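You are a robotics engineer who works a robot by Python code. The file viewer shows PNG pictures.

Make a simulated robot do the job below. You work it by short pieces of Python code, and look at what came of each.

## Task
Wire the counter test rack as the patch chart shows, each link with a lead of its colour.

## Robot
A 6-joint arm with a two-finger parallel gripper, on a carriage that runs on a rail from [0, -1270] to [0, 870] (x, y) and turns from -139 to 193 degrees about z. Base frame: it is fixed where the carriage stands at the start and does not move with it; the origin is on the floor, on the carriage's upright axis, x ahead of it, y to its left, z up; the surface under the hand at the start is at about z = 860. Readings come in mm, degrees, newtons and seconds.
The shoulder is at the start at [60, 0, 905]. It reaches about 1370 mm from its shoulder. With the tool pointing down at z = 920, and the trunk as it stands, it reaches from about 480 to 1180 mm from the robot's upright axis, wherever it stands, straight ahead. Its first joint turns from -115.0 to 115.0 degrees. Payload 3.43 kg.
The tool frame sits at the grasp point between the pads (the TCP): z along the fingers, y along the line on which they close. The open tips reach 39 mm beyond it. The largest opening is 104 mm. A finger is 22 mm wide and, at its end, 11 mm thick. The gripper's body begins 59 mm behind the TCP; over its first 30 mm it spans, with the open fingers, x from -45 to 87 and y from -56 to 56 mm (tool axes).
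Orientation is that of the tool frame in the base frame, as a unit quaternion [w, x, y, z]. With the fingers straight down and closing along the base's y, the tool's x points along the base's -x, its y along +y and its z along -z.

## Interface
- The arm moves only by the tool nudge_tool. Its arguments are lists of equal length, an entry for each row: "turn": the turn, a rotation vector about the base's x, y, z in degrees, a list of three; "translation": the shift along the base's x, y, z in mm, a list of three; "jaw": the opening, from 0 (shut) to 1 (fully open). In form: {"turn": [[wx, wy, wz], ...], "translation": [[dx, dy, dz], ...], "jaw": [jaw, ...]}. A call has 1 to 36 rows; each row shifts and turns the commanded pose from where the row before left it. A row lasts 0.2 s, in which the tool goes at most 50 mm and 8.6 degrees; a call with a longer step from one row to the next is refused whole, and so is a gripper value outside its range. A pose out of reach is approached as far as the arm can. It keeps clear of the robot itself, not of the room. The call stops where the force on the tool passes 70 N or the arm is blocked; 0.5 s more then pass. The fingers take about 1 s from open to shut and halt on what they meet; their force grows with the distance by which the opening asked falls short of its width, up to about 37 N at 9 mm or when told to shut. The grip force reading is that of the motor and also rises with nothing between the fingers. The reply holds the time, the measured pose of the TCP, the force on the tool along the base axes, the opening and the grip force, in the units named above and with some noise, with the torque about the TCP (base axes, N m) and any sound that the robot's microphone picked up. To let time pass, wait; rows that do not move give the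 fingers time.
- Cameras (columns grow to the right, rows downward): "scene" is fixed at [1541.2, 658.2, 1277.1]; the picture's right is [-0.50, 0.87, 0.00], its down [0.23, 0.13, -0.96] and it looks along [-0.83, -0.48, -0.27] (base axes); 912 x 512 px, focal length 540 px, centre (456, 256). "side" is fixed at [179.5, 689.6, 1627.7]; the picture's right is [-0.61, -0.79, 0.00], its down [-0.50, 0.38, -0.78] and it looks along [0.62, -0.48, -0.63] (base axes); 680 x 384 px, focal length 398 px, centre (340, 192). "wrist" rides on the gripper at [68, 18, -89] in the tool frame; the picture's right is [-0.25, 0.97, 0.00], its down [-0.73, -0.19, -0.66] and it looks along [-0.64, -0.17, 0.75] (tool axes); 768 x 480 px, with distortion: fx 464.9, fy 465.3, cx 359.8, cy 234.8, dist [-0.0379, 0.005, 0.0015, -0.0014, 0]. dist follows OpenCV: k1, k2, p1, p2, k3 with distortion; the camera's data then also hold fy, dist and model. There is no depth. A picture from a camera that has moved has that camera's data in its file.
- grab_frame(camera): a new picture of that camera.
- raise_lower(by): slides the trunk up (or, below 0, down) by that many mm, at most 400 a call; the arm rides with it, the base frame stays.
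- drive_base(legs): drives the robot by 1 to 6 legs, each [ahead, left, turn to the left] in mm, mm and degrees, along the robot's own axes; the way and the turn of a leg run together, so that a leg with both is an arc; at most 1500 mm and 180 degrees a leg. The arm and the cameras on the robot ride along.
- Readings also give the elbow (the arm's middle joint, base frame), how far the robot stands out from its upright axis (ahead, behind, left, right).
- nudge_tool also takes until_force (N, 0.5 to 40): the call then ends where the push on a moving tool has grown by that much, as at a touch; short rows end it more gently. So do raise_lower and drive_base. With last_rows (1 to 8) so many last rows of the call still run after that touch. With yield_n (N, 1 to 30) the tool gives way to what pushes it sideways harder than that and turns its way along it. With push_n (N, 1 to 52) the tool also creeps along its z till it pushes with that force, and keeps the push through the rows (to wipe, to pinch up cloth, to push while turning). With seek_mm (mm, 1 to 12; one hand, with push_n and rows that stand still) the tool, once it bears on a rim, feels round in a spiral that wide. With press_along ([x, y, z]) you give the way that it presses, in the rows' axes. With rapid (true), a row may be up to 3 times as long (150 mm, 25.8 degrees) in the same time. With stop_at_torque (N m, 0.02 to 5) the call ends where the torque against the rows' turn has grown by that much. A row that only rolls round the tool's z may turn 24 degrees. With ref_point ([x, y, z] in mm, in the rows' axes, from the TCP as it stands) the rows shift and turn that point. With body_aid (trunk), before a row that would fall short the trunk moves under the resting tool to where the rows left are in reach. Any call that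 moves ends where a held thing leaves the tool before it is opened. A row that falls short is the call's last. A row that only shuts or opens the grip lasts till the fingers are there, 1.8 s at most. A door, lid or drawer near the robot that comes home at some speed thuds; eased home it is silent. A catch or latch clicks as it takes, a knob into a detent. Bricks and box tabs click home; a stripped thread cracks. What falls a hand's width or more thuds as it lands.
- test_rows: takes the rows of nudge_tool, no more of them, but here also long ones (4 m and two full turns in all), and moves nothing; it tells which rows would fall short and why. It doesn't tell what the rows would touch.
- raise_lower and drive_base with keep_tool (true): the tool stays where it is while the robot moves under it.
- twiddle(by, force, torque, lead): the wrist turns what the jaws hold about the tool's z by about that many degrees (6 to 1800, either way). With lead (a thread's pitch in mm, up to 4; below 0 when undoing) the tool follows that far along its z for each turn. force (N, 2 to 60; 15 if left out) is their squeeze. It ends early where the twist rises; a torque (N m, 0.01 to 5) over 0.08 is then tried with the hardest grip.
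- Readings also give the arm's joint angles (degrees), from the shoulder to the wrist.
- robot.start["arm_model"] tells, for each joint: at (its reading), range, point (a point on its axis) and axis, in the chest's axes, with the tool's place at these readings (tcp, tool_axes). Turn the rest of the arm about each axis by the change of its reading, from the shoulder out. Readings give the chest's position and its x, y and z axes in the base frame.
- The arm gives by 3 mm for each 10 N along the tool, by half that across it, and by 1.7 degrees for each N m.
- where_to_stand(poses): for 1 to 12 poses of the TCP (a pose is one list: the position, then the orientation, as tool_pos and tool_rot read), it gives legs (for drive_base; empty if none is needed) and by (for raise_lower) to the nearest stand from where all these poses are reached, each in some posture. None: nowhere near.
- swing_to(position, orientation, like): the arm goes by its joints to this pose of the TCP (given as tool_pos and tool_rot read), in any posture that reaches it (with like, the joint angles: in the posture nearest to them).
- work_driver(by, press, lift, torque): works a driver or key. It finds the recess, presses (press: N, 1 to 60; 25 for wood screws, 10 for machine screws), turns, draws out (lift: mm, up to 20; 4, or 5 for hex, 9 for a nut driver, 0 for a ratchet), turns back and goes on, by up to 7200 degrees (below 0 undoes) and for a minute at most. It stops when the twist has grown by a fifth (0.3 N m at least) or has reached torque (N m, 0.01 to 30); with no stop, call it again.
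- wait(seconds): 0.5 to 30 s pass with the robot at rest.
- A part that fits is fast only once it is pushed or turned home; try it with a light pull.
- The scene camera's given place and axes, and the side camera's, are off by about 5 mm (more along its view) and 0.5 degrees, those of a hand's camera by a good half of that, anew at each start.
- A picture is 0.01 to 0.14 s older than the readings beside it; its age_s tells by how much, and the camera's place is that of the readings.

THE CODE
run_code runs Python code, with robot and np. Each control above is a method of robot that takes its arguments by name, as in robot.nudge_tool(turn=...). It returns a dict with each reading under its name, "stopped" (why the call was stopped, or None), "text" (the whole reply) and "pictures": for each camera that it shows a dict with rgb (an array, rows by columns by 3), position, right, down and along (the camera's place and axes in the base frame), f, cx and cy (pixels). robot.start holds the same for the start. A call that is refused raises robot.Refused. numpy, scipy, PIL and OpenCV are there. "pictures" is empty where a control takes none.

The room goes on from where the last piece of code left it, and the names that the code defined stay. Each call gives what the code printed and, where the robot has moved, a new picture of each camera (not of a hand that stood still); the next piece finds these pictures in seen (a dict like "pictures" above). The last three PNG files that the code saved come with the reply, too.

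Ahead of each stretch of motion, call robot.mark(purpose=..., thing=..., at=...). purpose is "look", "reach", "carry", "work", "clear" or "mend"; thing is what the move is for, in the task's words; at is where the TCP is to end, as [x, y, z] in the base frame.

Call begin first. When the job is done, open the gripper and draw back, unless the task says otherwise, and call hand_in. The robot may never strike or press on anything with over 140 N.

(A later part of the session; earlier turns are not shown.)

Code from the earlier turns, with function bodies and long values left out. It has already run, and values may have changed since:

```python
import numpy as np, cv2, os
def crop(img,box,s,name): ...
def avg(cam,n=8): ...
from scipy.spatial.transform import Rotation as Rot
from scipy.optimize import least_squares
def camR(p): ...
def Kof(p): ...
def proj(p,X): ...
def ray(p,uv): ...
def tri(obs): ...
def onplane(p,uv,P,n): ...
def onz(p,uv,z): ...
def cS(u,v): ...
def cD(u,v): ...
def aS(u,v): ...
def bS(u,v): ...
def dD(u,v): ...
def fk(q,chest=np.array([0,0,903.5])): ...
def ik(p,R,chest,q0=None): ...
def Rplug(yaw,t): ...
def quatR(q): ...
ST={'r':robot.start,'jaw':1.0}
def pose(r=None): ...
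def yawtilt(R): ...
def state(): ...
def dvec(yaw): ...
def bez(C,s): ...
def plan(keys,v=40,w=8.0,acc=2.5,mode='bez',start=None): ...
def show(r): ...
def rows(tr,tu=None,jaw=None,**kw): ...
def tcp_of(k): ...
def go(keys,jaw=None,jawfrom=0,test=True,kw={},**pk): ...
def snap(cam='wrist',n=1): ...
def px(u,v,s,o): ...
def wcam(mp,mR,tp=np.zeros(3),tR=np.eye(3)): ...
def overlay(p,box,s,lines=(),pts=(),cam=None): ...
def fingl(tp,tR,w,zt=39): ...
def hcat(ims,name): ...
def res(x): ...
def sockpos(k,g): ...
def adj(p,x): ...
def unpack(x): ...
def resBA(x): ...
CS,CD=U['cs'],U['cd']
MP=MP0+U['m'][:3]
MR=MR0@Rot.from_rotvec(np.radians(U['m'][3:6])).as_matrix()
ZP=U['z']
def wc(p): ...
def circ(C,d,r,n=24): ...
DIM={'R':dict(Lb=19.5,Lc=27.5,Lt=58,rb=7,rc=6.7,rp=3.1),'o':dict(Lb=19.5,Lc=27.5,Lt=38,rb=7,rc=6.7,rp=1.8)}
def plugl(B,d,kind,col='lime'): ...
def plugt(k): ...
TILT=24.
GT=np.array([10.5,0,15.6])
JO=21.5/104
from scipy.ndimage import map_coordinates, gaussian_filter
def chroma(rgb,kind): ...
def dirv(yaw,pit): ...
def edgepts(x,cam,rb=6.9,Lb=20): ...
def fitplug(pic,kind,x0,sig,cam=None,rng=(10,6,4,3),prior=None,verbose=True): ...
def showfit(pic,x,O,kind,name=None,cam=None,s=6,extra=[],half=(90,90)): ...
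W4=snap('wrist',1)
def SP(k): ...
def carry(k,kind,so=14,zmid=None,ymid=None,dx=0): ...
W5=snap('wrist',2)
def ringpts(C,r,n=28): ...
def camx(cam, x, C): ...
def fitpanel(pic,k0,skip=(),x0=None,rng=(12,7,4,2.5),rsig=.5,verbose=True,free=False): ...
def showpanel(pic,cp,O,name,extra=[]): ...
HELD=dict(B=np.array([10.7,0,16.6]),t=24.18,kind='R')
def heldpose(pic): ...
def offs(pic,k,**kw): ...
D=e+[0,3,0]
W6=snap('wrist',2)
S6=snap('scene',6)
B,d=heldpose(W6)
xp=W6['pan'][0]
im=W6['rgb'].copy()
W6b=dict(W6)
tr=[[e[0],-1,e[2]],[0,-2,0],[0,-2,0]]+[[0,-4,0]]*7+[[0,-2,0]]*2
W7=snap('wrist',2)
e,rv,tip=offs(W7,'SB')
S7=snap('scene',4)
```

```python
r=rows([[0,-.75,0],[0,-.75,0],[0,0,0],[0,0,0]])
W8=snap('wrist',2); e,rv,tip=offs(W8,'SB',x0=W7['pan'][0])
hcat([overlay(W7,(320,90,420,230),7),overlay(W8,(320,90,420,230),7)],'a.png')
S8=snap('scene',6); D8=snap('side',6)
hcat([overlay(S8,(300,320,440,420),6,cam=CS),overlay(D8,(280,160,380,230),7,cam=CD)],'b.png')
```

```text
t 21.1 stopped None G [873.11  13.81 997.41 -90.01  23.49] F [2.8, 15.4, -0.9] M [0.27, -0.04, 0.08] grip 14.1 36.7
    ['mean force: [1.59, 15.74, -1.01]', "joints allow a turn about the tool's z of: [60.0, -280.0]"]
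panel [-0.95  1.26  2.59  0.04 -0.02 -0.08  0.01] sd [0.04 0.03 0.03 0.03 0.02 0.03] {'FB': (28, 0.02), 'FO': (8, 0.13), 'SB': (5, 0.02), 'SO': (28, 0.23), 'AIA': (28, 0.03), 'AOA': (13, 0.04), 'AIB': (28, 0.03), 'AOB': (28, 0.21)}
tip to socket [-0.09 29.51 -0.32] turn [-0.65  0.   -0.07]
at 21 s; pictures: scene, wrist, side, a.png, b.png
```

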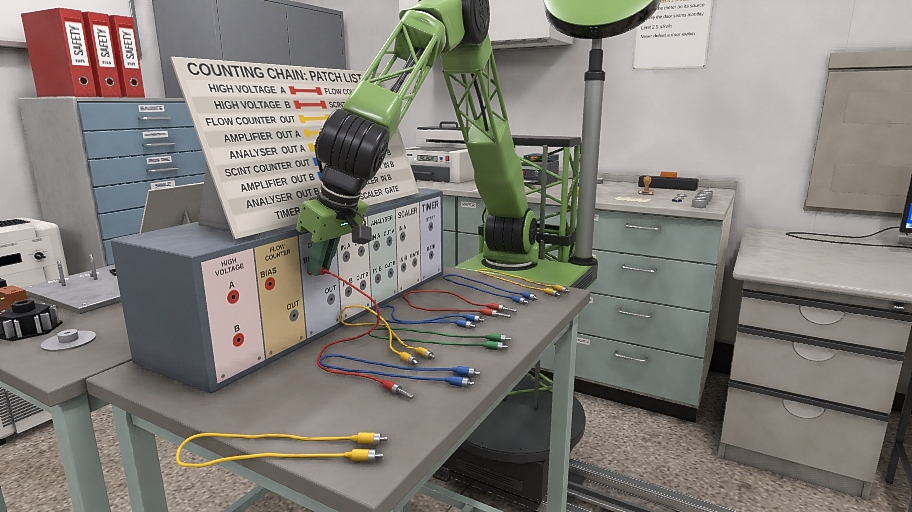

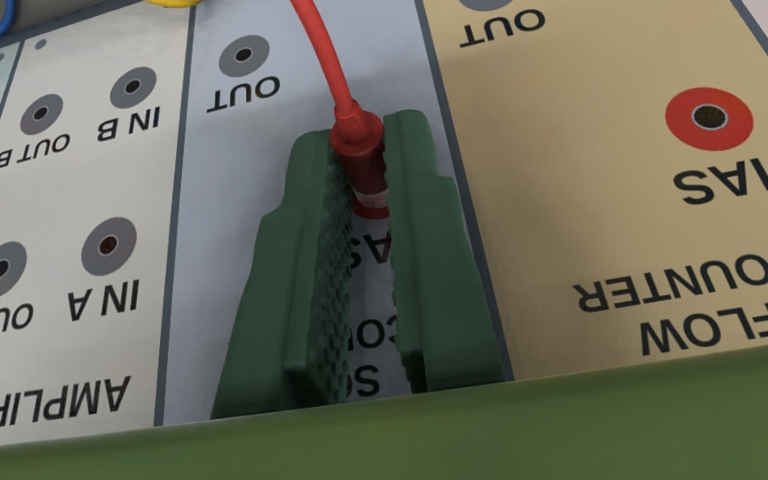

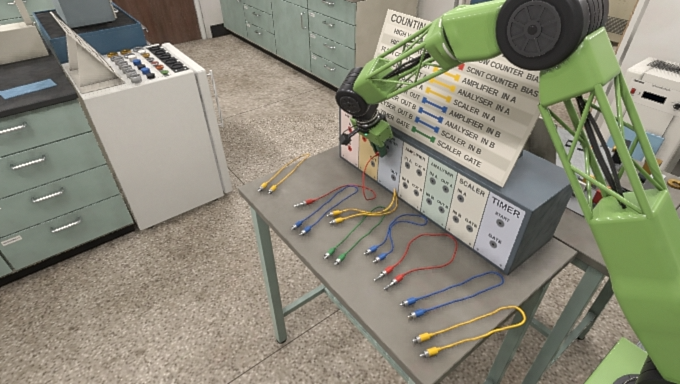

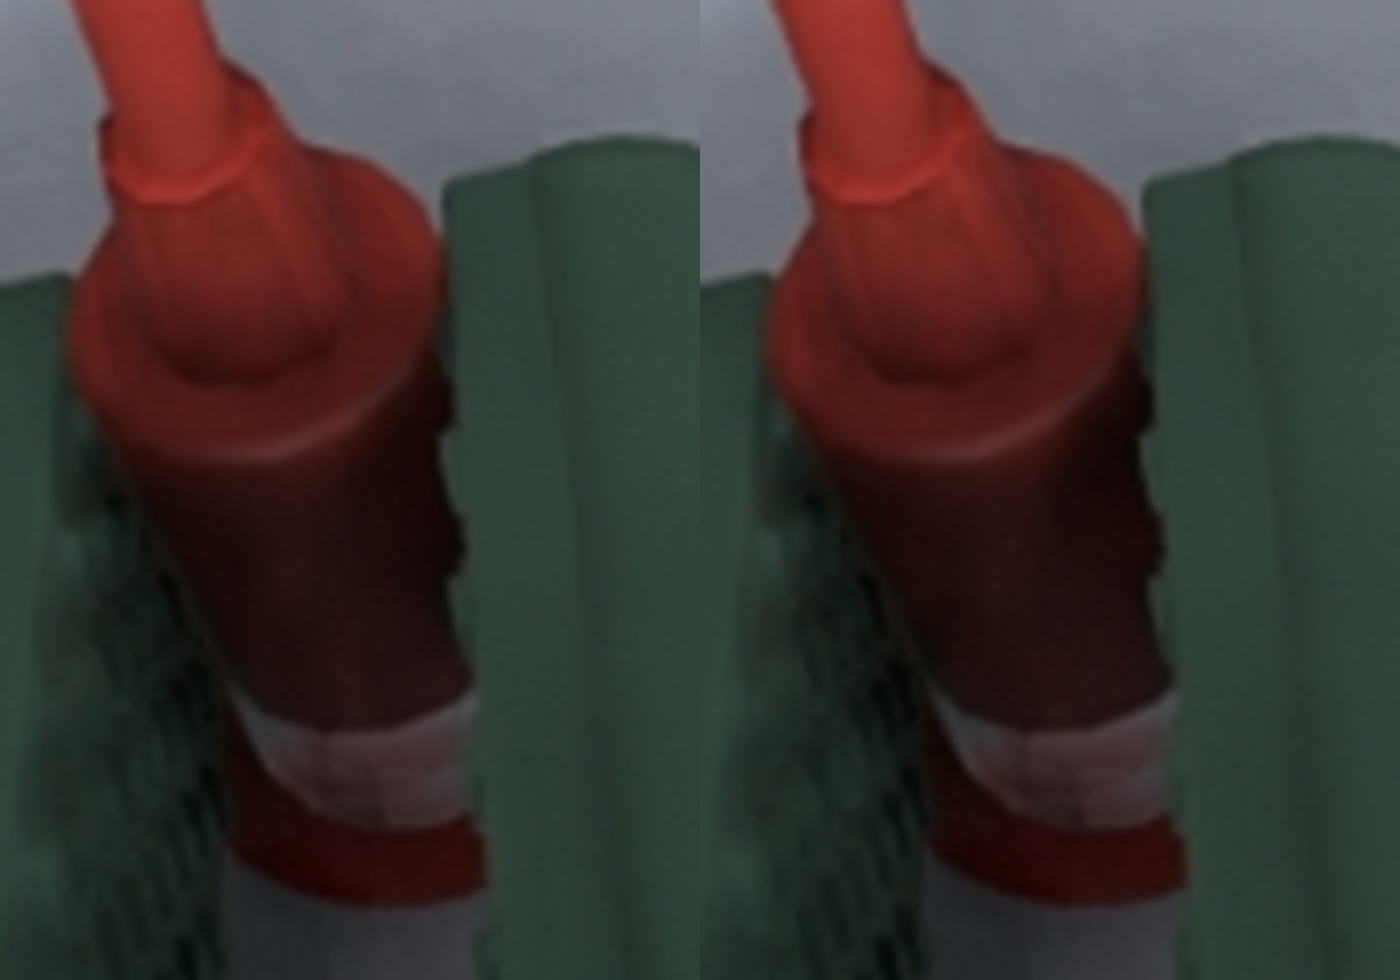

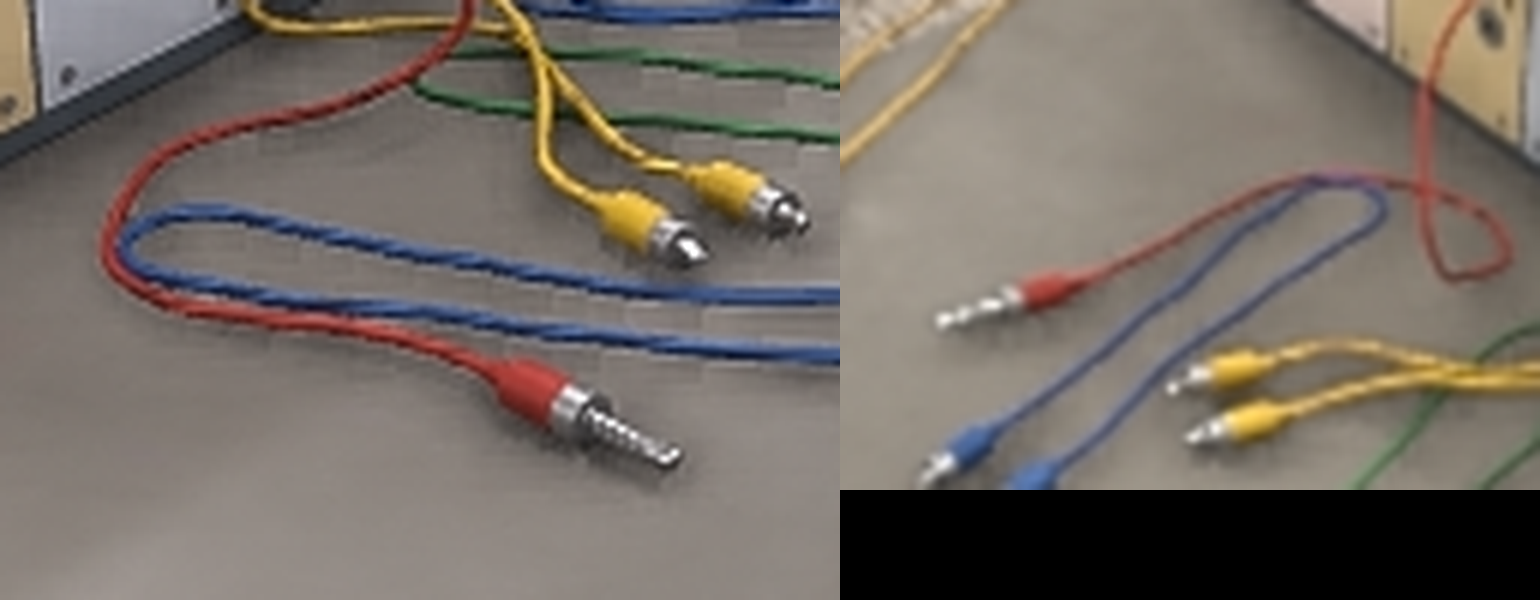

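```python
edgepts.__defaults__=(6.8,19.7)
def fromscene(body,tip,cam=None,z=None):
    cam=cam or CS; z=z or ZP
    a=onz(cam,body,z); b=onz(cam,tip,z); d=(b-a)/np.linalg.norm(b-a); return np.r_[(a-10*d)[:2],np.degrees(np.arctan2(d[1],d[0]))]
print(fromscene(px(527,392,6,(300,320)),px(678,459,6,(300,320))),fromscene(px(1047-840,290,7,(280,160)),px(938-840,321,7,(280,160)),CD))
def release(thing):
    f=np.array(ST['r']['wrist_force']); b=min(max(f[1],0)*.3,6)
    robot.mark(purpose='clear',thing=thing,at=(pose()[0]+[0,8,22]).round(1).tolist())
    return rows([[0,b*.7,0],[0,b*.3,0],[0,0,0]],jaw=[0,0,JO])
def reachkeys(a,h=24,ztop=None,ymid=None):
    g=state(); e=np.r_[a[:2]-5*dvec(a[2])[:2],ZP+h,a[2],TILT]
    zt=ztop or max(g[2]+45,1000); ym=ymid or max(e[1],190)
    return [np.r_[g[0],g[1]+15,g[2]+55,g[3],TILT],np.r_[g[0],g[1]+130,zt+25,g[3]+.1*(a[2]-g[3]),TILT],np.r_[(g[0]+3*e[0])/4,ym+10,zt+10,a[2]-.2*(a[2]-g[3]),TILT],np.r_[e[:2]-10*dvec(a[2])[:2],e[2]+60,a[2],TILT],e]
def go2(keys,jaw=None,settle=1,**pk):
    tr,tu,PP,RR=plan(keys,**pk); n=len(tr)
    tr=np.r_[tr,np.zeros((settle,3))]; tu=np.r_[tu,np.zeros((settle,3))]; j=[ST['jaw'] if jaw is None else jaw]*len(tr)
    t=robot.test_rows(turn=tu.tolist(),translation=tr.tolist(),jaw=j); print(n,'rows; test:',t['text'][:300])
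    if 'every row is in reach' not in t['text']: return None
    return rows(tr,tu,j)
def clearance(keys,**pk):
    tr,tu,PP,RR=plan(keys,**pk)
    pts=np.array([[x,y,z] for x,y,z in[(11,22,24),(-11,22,24),(11,-22,24),(-11,-22,24),(-45,31,-67),(-45,-31,-67),(-24,56,-59),(-24,-56,-59),(24,56,-59),(24,-56,-59),(90,33,-75),(90,3,-75),(90,33,-110),(90,3,-110),(0,0,-214)]])
    for p,R in zip(PP,RR):
        Q=p+R.apply(pts); M=R.as_matrix(); print((p+M@GT).round(0),np.round(yawtilt(M),0),'min y',Q[:-1,1].min().round(0),'wrist y',Q[-1,1].round(0))
a=fromscene(px(527,392,6,(300,320)),px(678,459,6,(300,320)))
clearance(reachkeys(a))
```

```text
[951.7  195.37  81.07] [949.36 197.54  76.14]
[873.  14. 997.] [-90.  23.] min y -9.0 wrist y 96.0
[ 873.   17. 1005.] [-90.  24.] min y -6.0 wrist y 99.0
[ 874.   32. 1023.] [-87.  24.] min y 8.0 wrist y 114.0
[ 876.   55. 1036.] [-79.  24.] min y 28.0 wrist y 137.0
[ 879.   72. 1041.] [-71.  24.] min y 43.0 wrist y 151.0
[ 882.   86. 1044.] [-64.  24.] min y 55.0 wrist y 160.0
[ 885.   98. 1045.] [-56.  24.] min y 65.0 wrist y 167.0
[ 889.  108. 1045.] [-48.  24.] min y 70.0 wrist y 170.0
[ 892.  118. 1044.] [-40.  24.] min y 74.0 wrist y 171.0
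[ 896.  126. 1043.] [-32.  24.] min y 78.0 wrist y 171.0
[ 899.  134. 1040.] [-24.  24.] min y 82.0 wrist y 168.0
[ 903.  141. 1037.] [-16.  24.] min y 87.0 wrist y 165.0
[ 906.  148. 1034.] [-9. 24.] min y 92.0 wrist y 160.0
[ 910.  154. 1030.] [-1. 24.] min y 98.0 wrist y 155.0
[ 914.  159. 1025.] [ 7. 24.] min y 98.0 wrist y 149.0
[ 917.  164. 1019.] [15. 24.] min y 99.0 wrist y 142.0
[ 921.  169. 1013.] [23. 24.] min y 100.0 wrist y 136.0
[ 925.  173. 1006.] [31. 24.] min y 103.0 wrist y 130.0
[929. 176. 998.] [38. 24.] min y 102.0 wrist y 124.0
[932. 179. 988.] [46. 24.] min y 92.0 wrist y 119.0
[936. 182. 977.] [54. 24.] min y 83.0 wrist y 114.0
[940. 184. 964.] [62. 24.] min y 76.0 wrist y 110.0
[944. 186. 947.] [70. 24.] min y 71.0 wrist y 107.0
[949. 188. 921.] [78. 24.] min y 67.0 wrist y 106.0
[951. 189. 898.] [81. 24.] min y 68.0 wrist y 107.0
[951. 190. 890.] [81. 24.] min y 69.0 wrist y 108.0
at 21 s; pictures: none, as the robot has not moved
```

```python
a=np.array([951,196,79.5])
release('red plug in SCINT COUNTER BIAS')
ks=reachkeys(a); robot.mark(purpose='reach',thing='second plug of the red lead',at=tcp_of([a[0],a[1],ZP,a[2],TILT]))
r=go2(ks)
def locate(kind,a,name='a.png',rng=(22,14,8,5,3)):
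    W=snap('wrist',2); x,O=fitplug(W,kind,[a[0],a[1],ZP+.5,a[2],0],[8,8,1.5,8,1],rng=rng)
    showfit(W,x,O,kind,name,s=5,half=(120,100)); return W,x
W,x=locate('R',a)
```

```text
t 22.3 stopped None G [872.93  12.27 995.16 -90.06  24.24] F [0.4, 0.1, -0.4] M [0.01, 0.02, 0.01] grip 20.8 0.1
    ["joints allow a turn about the tool's z of: [60.0, -280.0]"]
25 rows; test: every row is in reach
t 27.5 stopped None G [949.91 189.8  890.18  79.35  23.92] F [-0.1, 0.2, -0.3] M [-0.01, 0.02, -0.01] grip 20.8 0.0
    ["joints allow a turn about the tool's z of: [260.0, -70.0]"]
fit [949.97 199.24 867.22  78.45   1.05] sd [0.14 0.44 0.38 0.26 0.34] n 52 of 52 med res 0.23
at 28 s; pictures: scene, wrist, side, a.png
```

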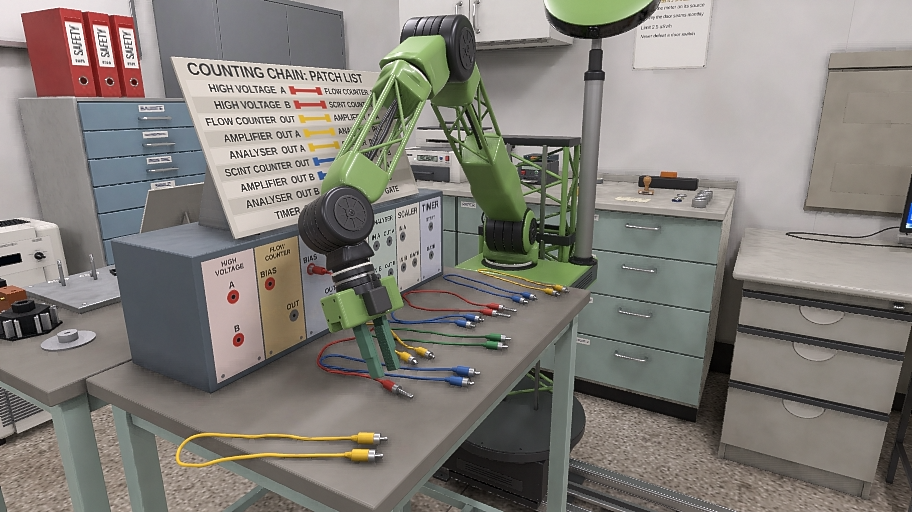

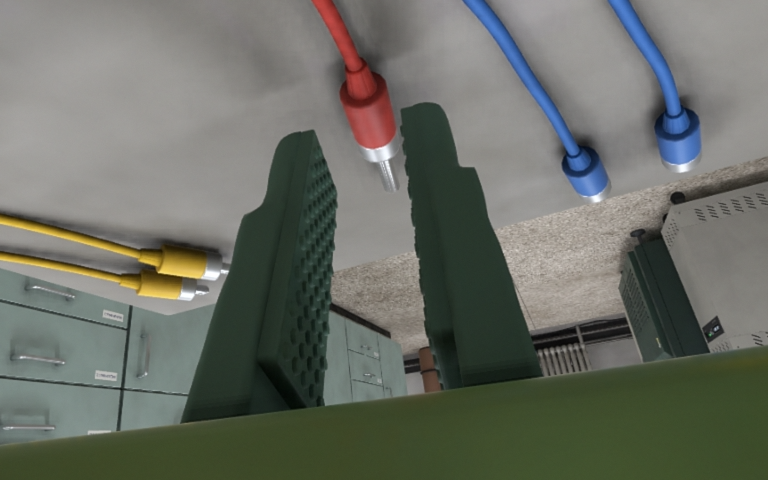

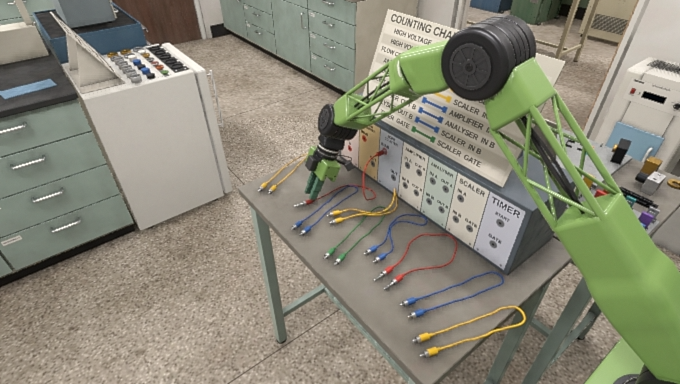

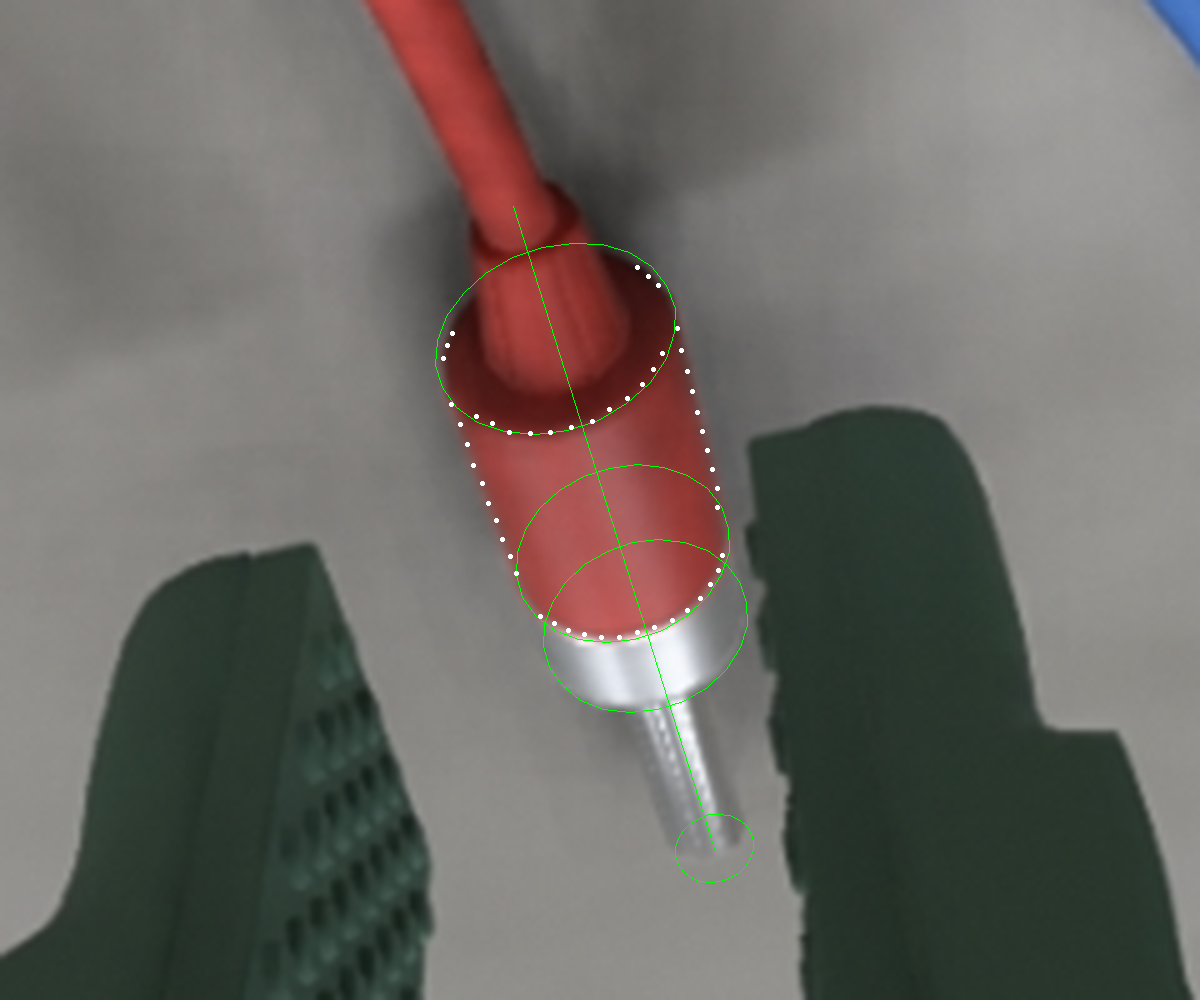

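```python
def grab(x,dz=0):
    g=state(); tgt=np.r_[x[:3],x[3],TILT]; d=tgt[:3]-g[:3]; d[:2]+=0.5*dvec(x[3])[:2]
    rv=np.degrees(Rot.from_matrix(Rplug(x[3],TILT)@pose()[1].T).as_rotvec())
    h=-d[2]-4.0; n=max(2,int(np.ceil(h/5)))
    w=np.array([2.,3,3,2,1,.5,.2,.1,0,0,0,0][:n]); w/=w.sum()
    tr=[[d[0]*k,d[1]*k,-h/n] for k in w]+[[0,0,-1.5]]*6; tu=[rv*k for k in w]+[np.zeros(3)]*6
    j=[ST['jaw']]*len(tr)+[0]*3; tr+=[[0,0,-.5],[0,0,-.6],[0,0,0]]; tu+=[np.zeros(3)]*3
    p,R=pose(); r=rows(tr,tu,j,until_force=2.5,last_rows=3,ref_point=(R@GT).tolist()); return r
def inhand(kind,name='a.png',Z=-18.75):
    W=snap('wrist',2); g=state(); t=g[4]
    x,O=fitplug(W,kind,np.r_[g[:3],g[3],0],[2,2,2,2,2],rng=(10,6,4,3))
    Bf=W['tR'].T@(x[:3]-W['tp']); df=W['tR'].T@dirv(x[3],x[4])
    z0=W['tp'][2]+Z+(24.2-t)*.0
    x2,O=fitplug(W,kind,x,[2,2,.05,.7,.05],prior=np.r_[x[:2],z0,g[3],0],rng=(5,3))
    B=W['tR'].T@(x2[:3]-W['tp']); print('free',Bf,'Z',(x[2]-W['tp'][2]).round(2),'held',B,'yaw off',(x2[3]-g[3]).round(2),'tilt',t.round(2))
    HELD.update(B=B*[1,0,1]+[0,.05,0],t=t,kind=kind,pic=W); showfit(W,x2,O,kind,name); return W
r=grab(x); W=inhand('R')
```

```text
t 30.6 stopped None G [949.99 202.13 868.59  78.71  23.83] F [1.7, -0.1, 2.1] M [0.0, -0.03, 0.01] grip 13.8 37.3
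    ["joints allow a turn about the tool's z of: [260.0, -70.0]", 'a touch in row 8; it went on from row 11']
fit [949.57 199.64 867.18  78.12   1.72] sd [0.18 0.44 0.34 0.39 0.33] n 40 of 52 med res 0.27
fit [949.05 198.33 868.35  78.14   0.03] sd [0.06 0.11 0.05 0.33 0.06] n 39 of 52 med res 0.385
free [13.38 -0.06 15.87] Z -19.92 held [14.18  0.18 14.24] yaw off -0.57 tilt 23.83
at 31 s; pictures: scene, wrist, side, a.png
```

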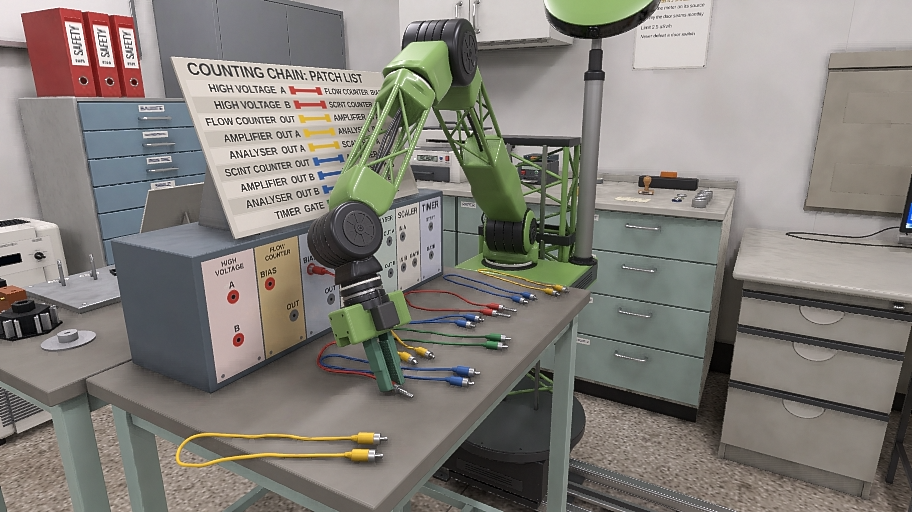

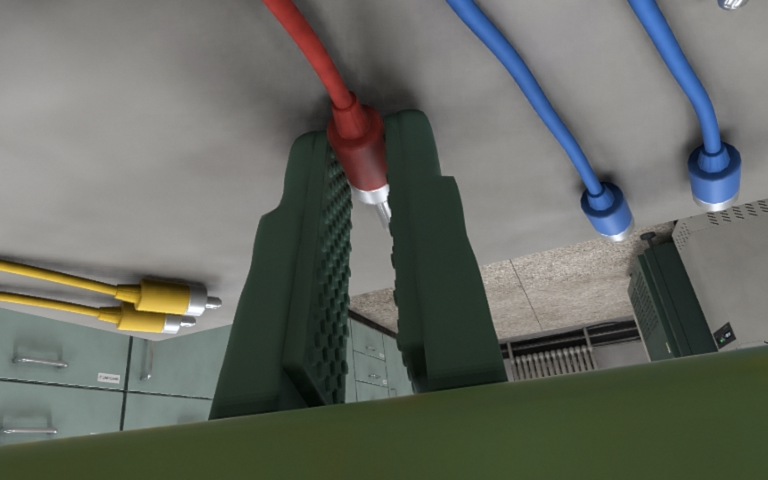

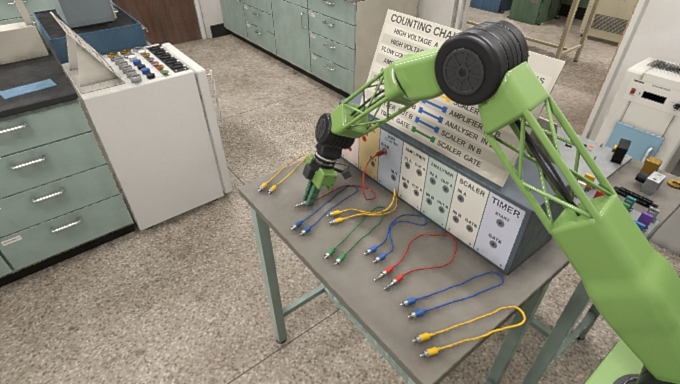

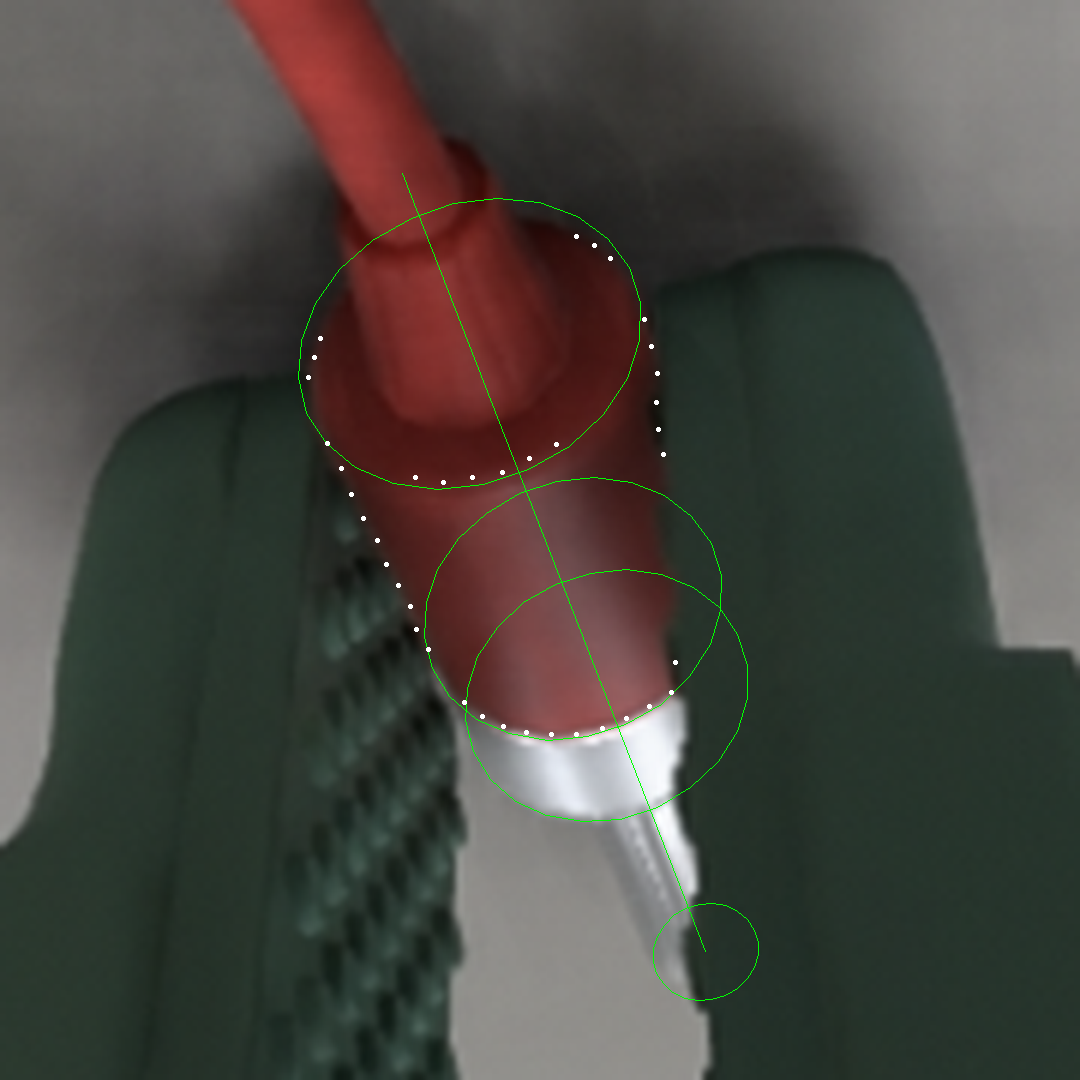

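```python
def fithand(pic,kind,B0=(11,0,15.6),t0=24.,sig=(3,.3,3,.7,3),rng=(12,7,4,3),pol=1,verbose=True,prior=None):
    """fit in a level frame tied to the tool: tool at yaw 90, tilt 24, TCP at origin"""
    R=Rplug(90,24); cam=wcam(MP,MR,np.zeros(3),R)
    ch=gaussian_filter(chroma(pic['rgb'],kind),.6); lu=gaussian_filter(np.log(np.asarray(pic['rgb'],float).sum(-1)+60),.6)
    x=np.r_[R@np.array(B0,float),90,t0-24]; pr=x.copy() if prior is None else np.array(prior,float); pr[0]=-0.05; sg=np.array([sig[1],sig[0],sig[2],sig[3],sig[4]],float)
    for Rg in rng:
        P,N,T,tg=edgepts(x,cam); Pt=P@R; s_=np.linspace(0,.985,200); Lr=MP+s_[None,:,None]*(Pt-MP)[:,None]
        occ=((Lr[...,1]>6.2)&(abs(Lr[...,0])<11)&(Lr[...,2]<22.9)).any(1)
        uv=proj(cam,P); t2=proj(cam,P+.2*tg)-uv; n=np.c_[t2[:,1],-t2[:,0]]; n/=np.linalg.norm(n,axis=1)[:,None]; n*=np.sign(np.sum(n*(proj(cam,P+.2*N)-uv),1))[:,None]
        ss=np.arange(-Rg,Rg+.01,.1); Q=uv[:,None]+ss[None,:,None]*n[:,None]
        sm=lambda im,o:map_coordinates(im,[Q[...,1]+o*n[:,None,1],Q[...,0]+o*n[:,None,0]],order=3,mode='nearest')
        g=np.where(T[:,None]==0,sm(ch,-1)-sm(ch,1),pol*(sm(lu,-1)-sm(lu,1)))*(1-.2*(ss/Rg)**2)
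        i=g.argmax(1); ok=(g.max(1)>.05)&(i>0)&(i<len(ss)-1)&~occ; O=uv+ss[i][:,None]*n
        if pol==0: ok&=T==0
        w=np.where(T==0,.5,1.2)
        f=lambda y:np.r_[(np.sum((proj(cam,edgepts(y,cam)[0])-O)*n,1)/w)[ok],(y-pr)/sg]
        so=least_squares(f,x,loss='soft_l1'); x=so.x
    sd=np.sqrt(np.diag(np.linalg.inv(so.jac.T@so.jac)))
    if verbose: print('hand fit: lat %.2f d %.2f Z %.2f yaw %.2f t %.2f'%(x[0],x[1],x[2],x[3]-90,24+x[4]),'sd',sd,'n',ok.sum(),'res',np.median(np.abs(so.fun[:-5])).round(2))
    return x,O[ok],cam
RL=Rplug(90,24)
print('true first',RL@[11.1,.05,15.6])
ims=[]
for P_ in (W4,W,W5,W7):
    x,O,c=fithand(P_,'R',pol=1 if P_ in (W4,) or P_ is W else 0) if False else fithand(P_,'R',pol=0)
for P_ in (W4,W):
    x,O,c=fithand(P_,'R'); ims.append(showfit(P_,x,O,'R',cam=c,half=(55,85)))
hcat(ims,'a.png')
hcat([overlay(W4,(320,90,420,250),7),overlay(W,(320,90,420,250),7)],'b.png')
```

```text
true first [ -0.05  -3.8  -18.77]
hand fit: lat -0.13 d -4.42 Z -18.75 yaw -0.03 t 24.53 sd [0.17 0.66 0.67 0.39 1.11] n 24 res 0.36
hand fit: lat -0.19 d -6.91 Z -18.86 yaw -0.32 t 24.50 sd [0.13 0.52 0.53 0.36 0.96] n 27 res 0.34
hand fit: lat 0.06 d -3.79 Z -19.25 yaw 0.92 t 24.03 sd [0.18 0.66 0.66 0.43 1.1 ] n 24 res 0.21
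hand fit: lat 0.17 d -3.49 Z -19.67 yaw 1.30 t 24.80 sd [0.2  0.71 0.72 0.51 1.23] n 24 res 0.42
hand fit: lat -0.25 d -4.88 Z -18.17 yaw -0.19 t 23.45 sd [0.11 0.49 0.39 0.36 0.48] n 37 res 0.41
hand fit: lat -0.08 d -6.54 Z -19.36 yaw -0.15 t 25.51 sd [0.1  0.45 0.36 0.33 0.47] n 35 res 0.21
at 31 s; pictures: a.png, b.png
```

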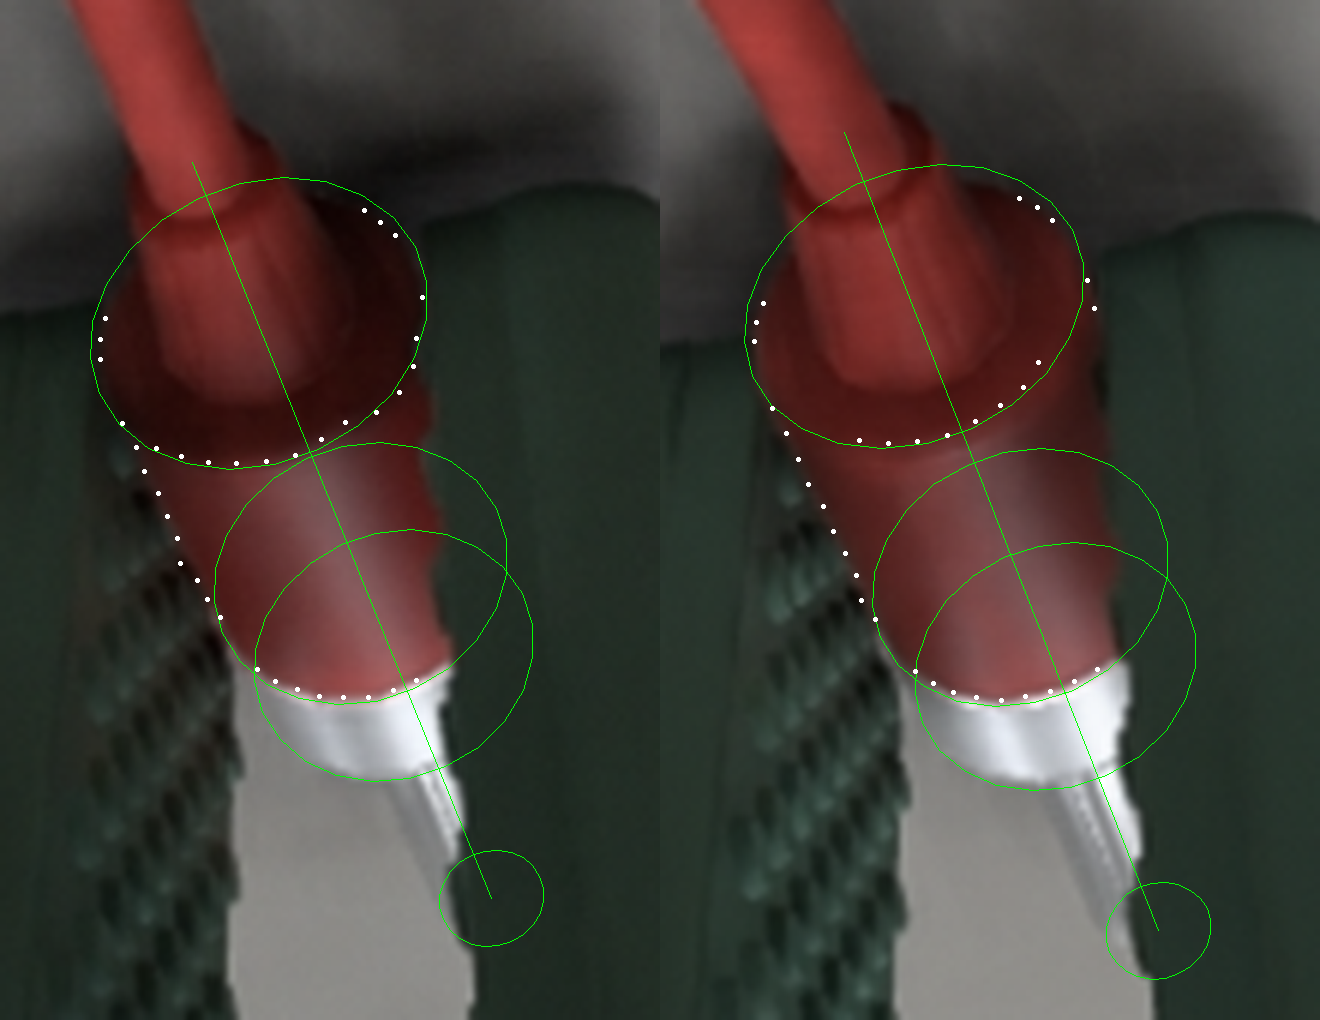

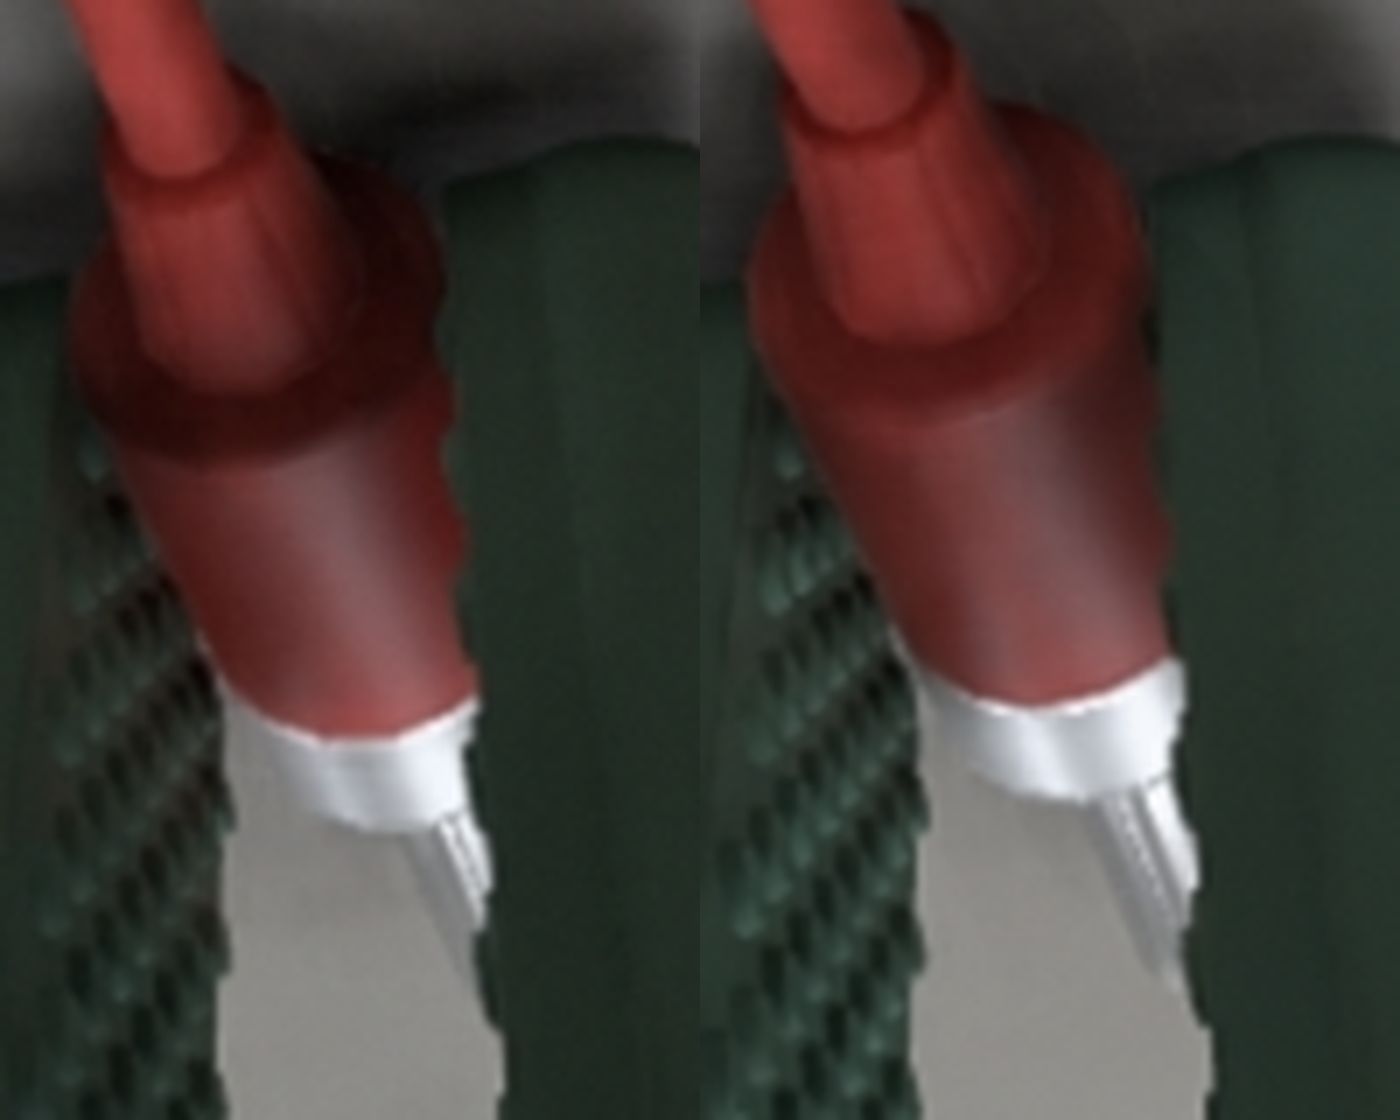

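```python
def inhand(kind,name='a.png',W=None,t=None,Z=-18.8):
    W=W or snap('wrist',2); t=t or yawtilt(W['tR'])[1]
    x,O,c=fithand(W,kind,pol=0,t0=t)
    x2,O,c=fithand(W,kind,B0=RL.T@x[:3],t0=t,sig=(3,.15,.15,.3,.2),pol=0,rng=(4,3),prior=[0,x[1],Z,90,t-24])
    HELD.update(B=RL.T@(x2[:3]*[0,1,1]+[-.05,DB,0]),t=24+x2[4],kind=kind,pic=W,d=x2[1]+DB); 
    if name: showfit(W,x2,O,kind,name,cam=c)
    return W
DB=0; inhand('R',None,W4); DB=-3.8-HELD['d']; print('bias',DB)
inhand('R',None,W); print(HELD['B'],HELD['t'],HELD['d'])
def carry(k,so=8,zmid=None,ymid=None,dz=1.5):
    g=state(); s_=SP(k); L=DIM['R' if HELD['kind']=='R' else 'o']['Lt']; t=HELD['t']
    o=Rplug(-90,t)@(HELD['B']-GT)
    e=np.r_[np.array([s_[0],s_[1]+L+so,s_[2]+dz])-o,-90,t]
    zm=zmid or max(s_[2]+35,1000); ym=ymid or max((g[1]+e[1])/2+50,170)
    return [np.r_[g[0],g[1],g[2]+.75*(zm-g[2]),g[3]-.05*(g[3]+90),g[4]],np.r_[(g[0]+e[0])/2,ym,zm+20,(g[3]-90)/2,t],np.r_[e[0],e[1]+55,e[2]+12,-90,t],e]
ks=carry('HVB',zmid=1010); print(ks[-1])
robot.mark(purpose='carry',thing='red plug to HIGH VOLTAGE B',at=tcp_of(ks[-1]))
r=go2(ks,settle=2)
def precheck(k,name='a.png',skip=()):
    W=snap('wrist',2); e,rv,tip=offs(W,k,skip=skip); B,d=heldpose(W); xp=W['pan'][0]; kind=HELD['kind']
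    print('cam in tool',W['tR'].T@(W['position']-W['tp']))
    S=snap('scene',6); c=proj(CS,SP(k)+[0,30,0]).astype(int); box=(c[0]-35,c[1]-18,c[0]+35,c[1]+22)
    hcat([overlay(S,box,10,[]),overlay(S,box,10,plugl(B-xp[:3],d,kind),[SP(k)],cam=CS)],name)
    hcat([overlay(HELD['pic'],(320,90,420,270),5),overlay(W,(320,90,420,270),5),overlay(W,(320,90,420,270),5,plugl(B,d,kind),cam=wc(W))],'b.png')
    return W,e,rv,tip
W,e,rv,tip=precheck('HVB')
```

```text
hand fit: lat -0.12 d -4.38 Z -18.80 yaw -0.03 t 24.62 sd [0.17 0.66 0.67 0.39 1.12] n 24 res 0.4
hand fit: lat -0.11 d -4.31 Z -18.76 yaw -0.06 t 24.24 sd [0.06 0.22 0.14 0.25 0.2 ] n 24 res 0.41
bias 0.5079646256141288
hand fit: lat -0.19 d -6.90 Z -18.87 yaw -0.34 t 24.50 sd [0.13 0.52 0.53 0.36 0.96] n 27 res 0.38
hand fit: lat -0.18 d -6.91 Z -18.73 yaw -0.23 t 23.94 sd [0.06 0.22 0.14 0.28 0.22] n 26 res 0.32
[13.47  0.05 14.51] 23.937512612000038 -6.3983745707007165
[1036.36   47.96  925.4   -90.     23.94]
24 rows; test: every row is in reach
t 35.9 stopped None G [1036.49   45.15  923.88  -89.85   24.  ] F [-0.3, -0.8, -0.8] M [0.03, 0.01, -0.06] grip 13.8 36.3
    ['mean force: [-0.39, -0.21, -0.4]', "joints allow a turn about the tool's z of: [60.0, -280.0]"]
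panel [-0.56  0.41  2.36  0.23 -0.16  0.17 -0.02] sd [0.19 0.91 0.4  0.4  0.15 0.35] {'HVB': (11, 0.08), 'FO': (28, 0.03)}
tip to socket [-0.83 -4.77  2.32] turn [0.3  0.   0.02]
cam in tool [ 67.05  17.43 -88.76]
at 36 s; pictures: scene, wrist, side, a.png, b.png
```

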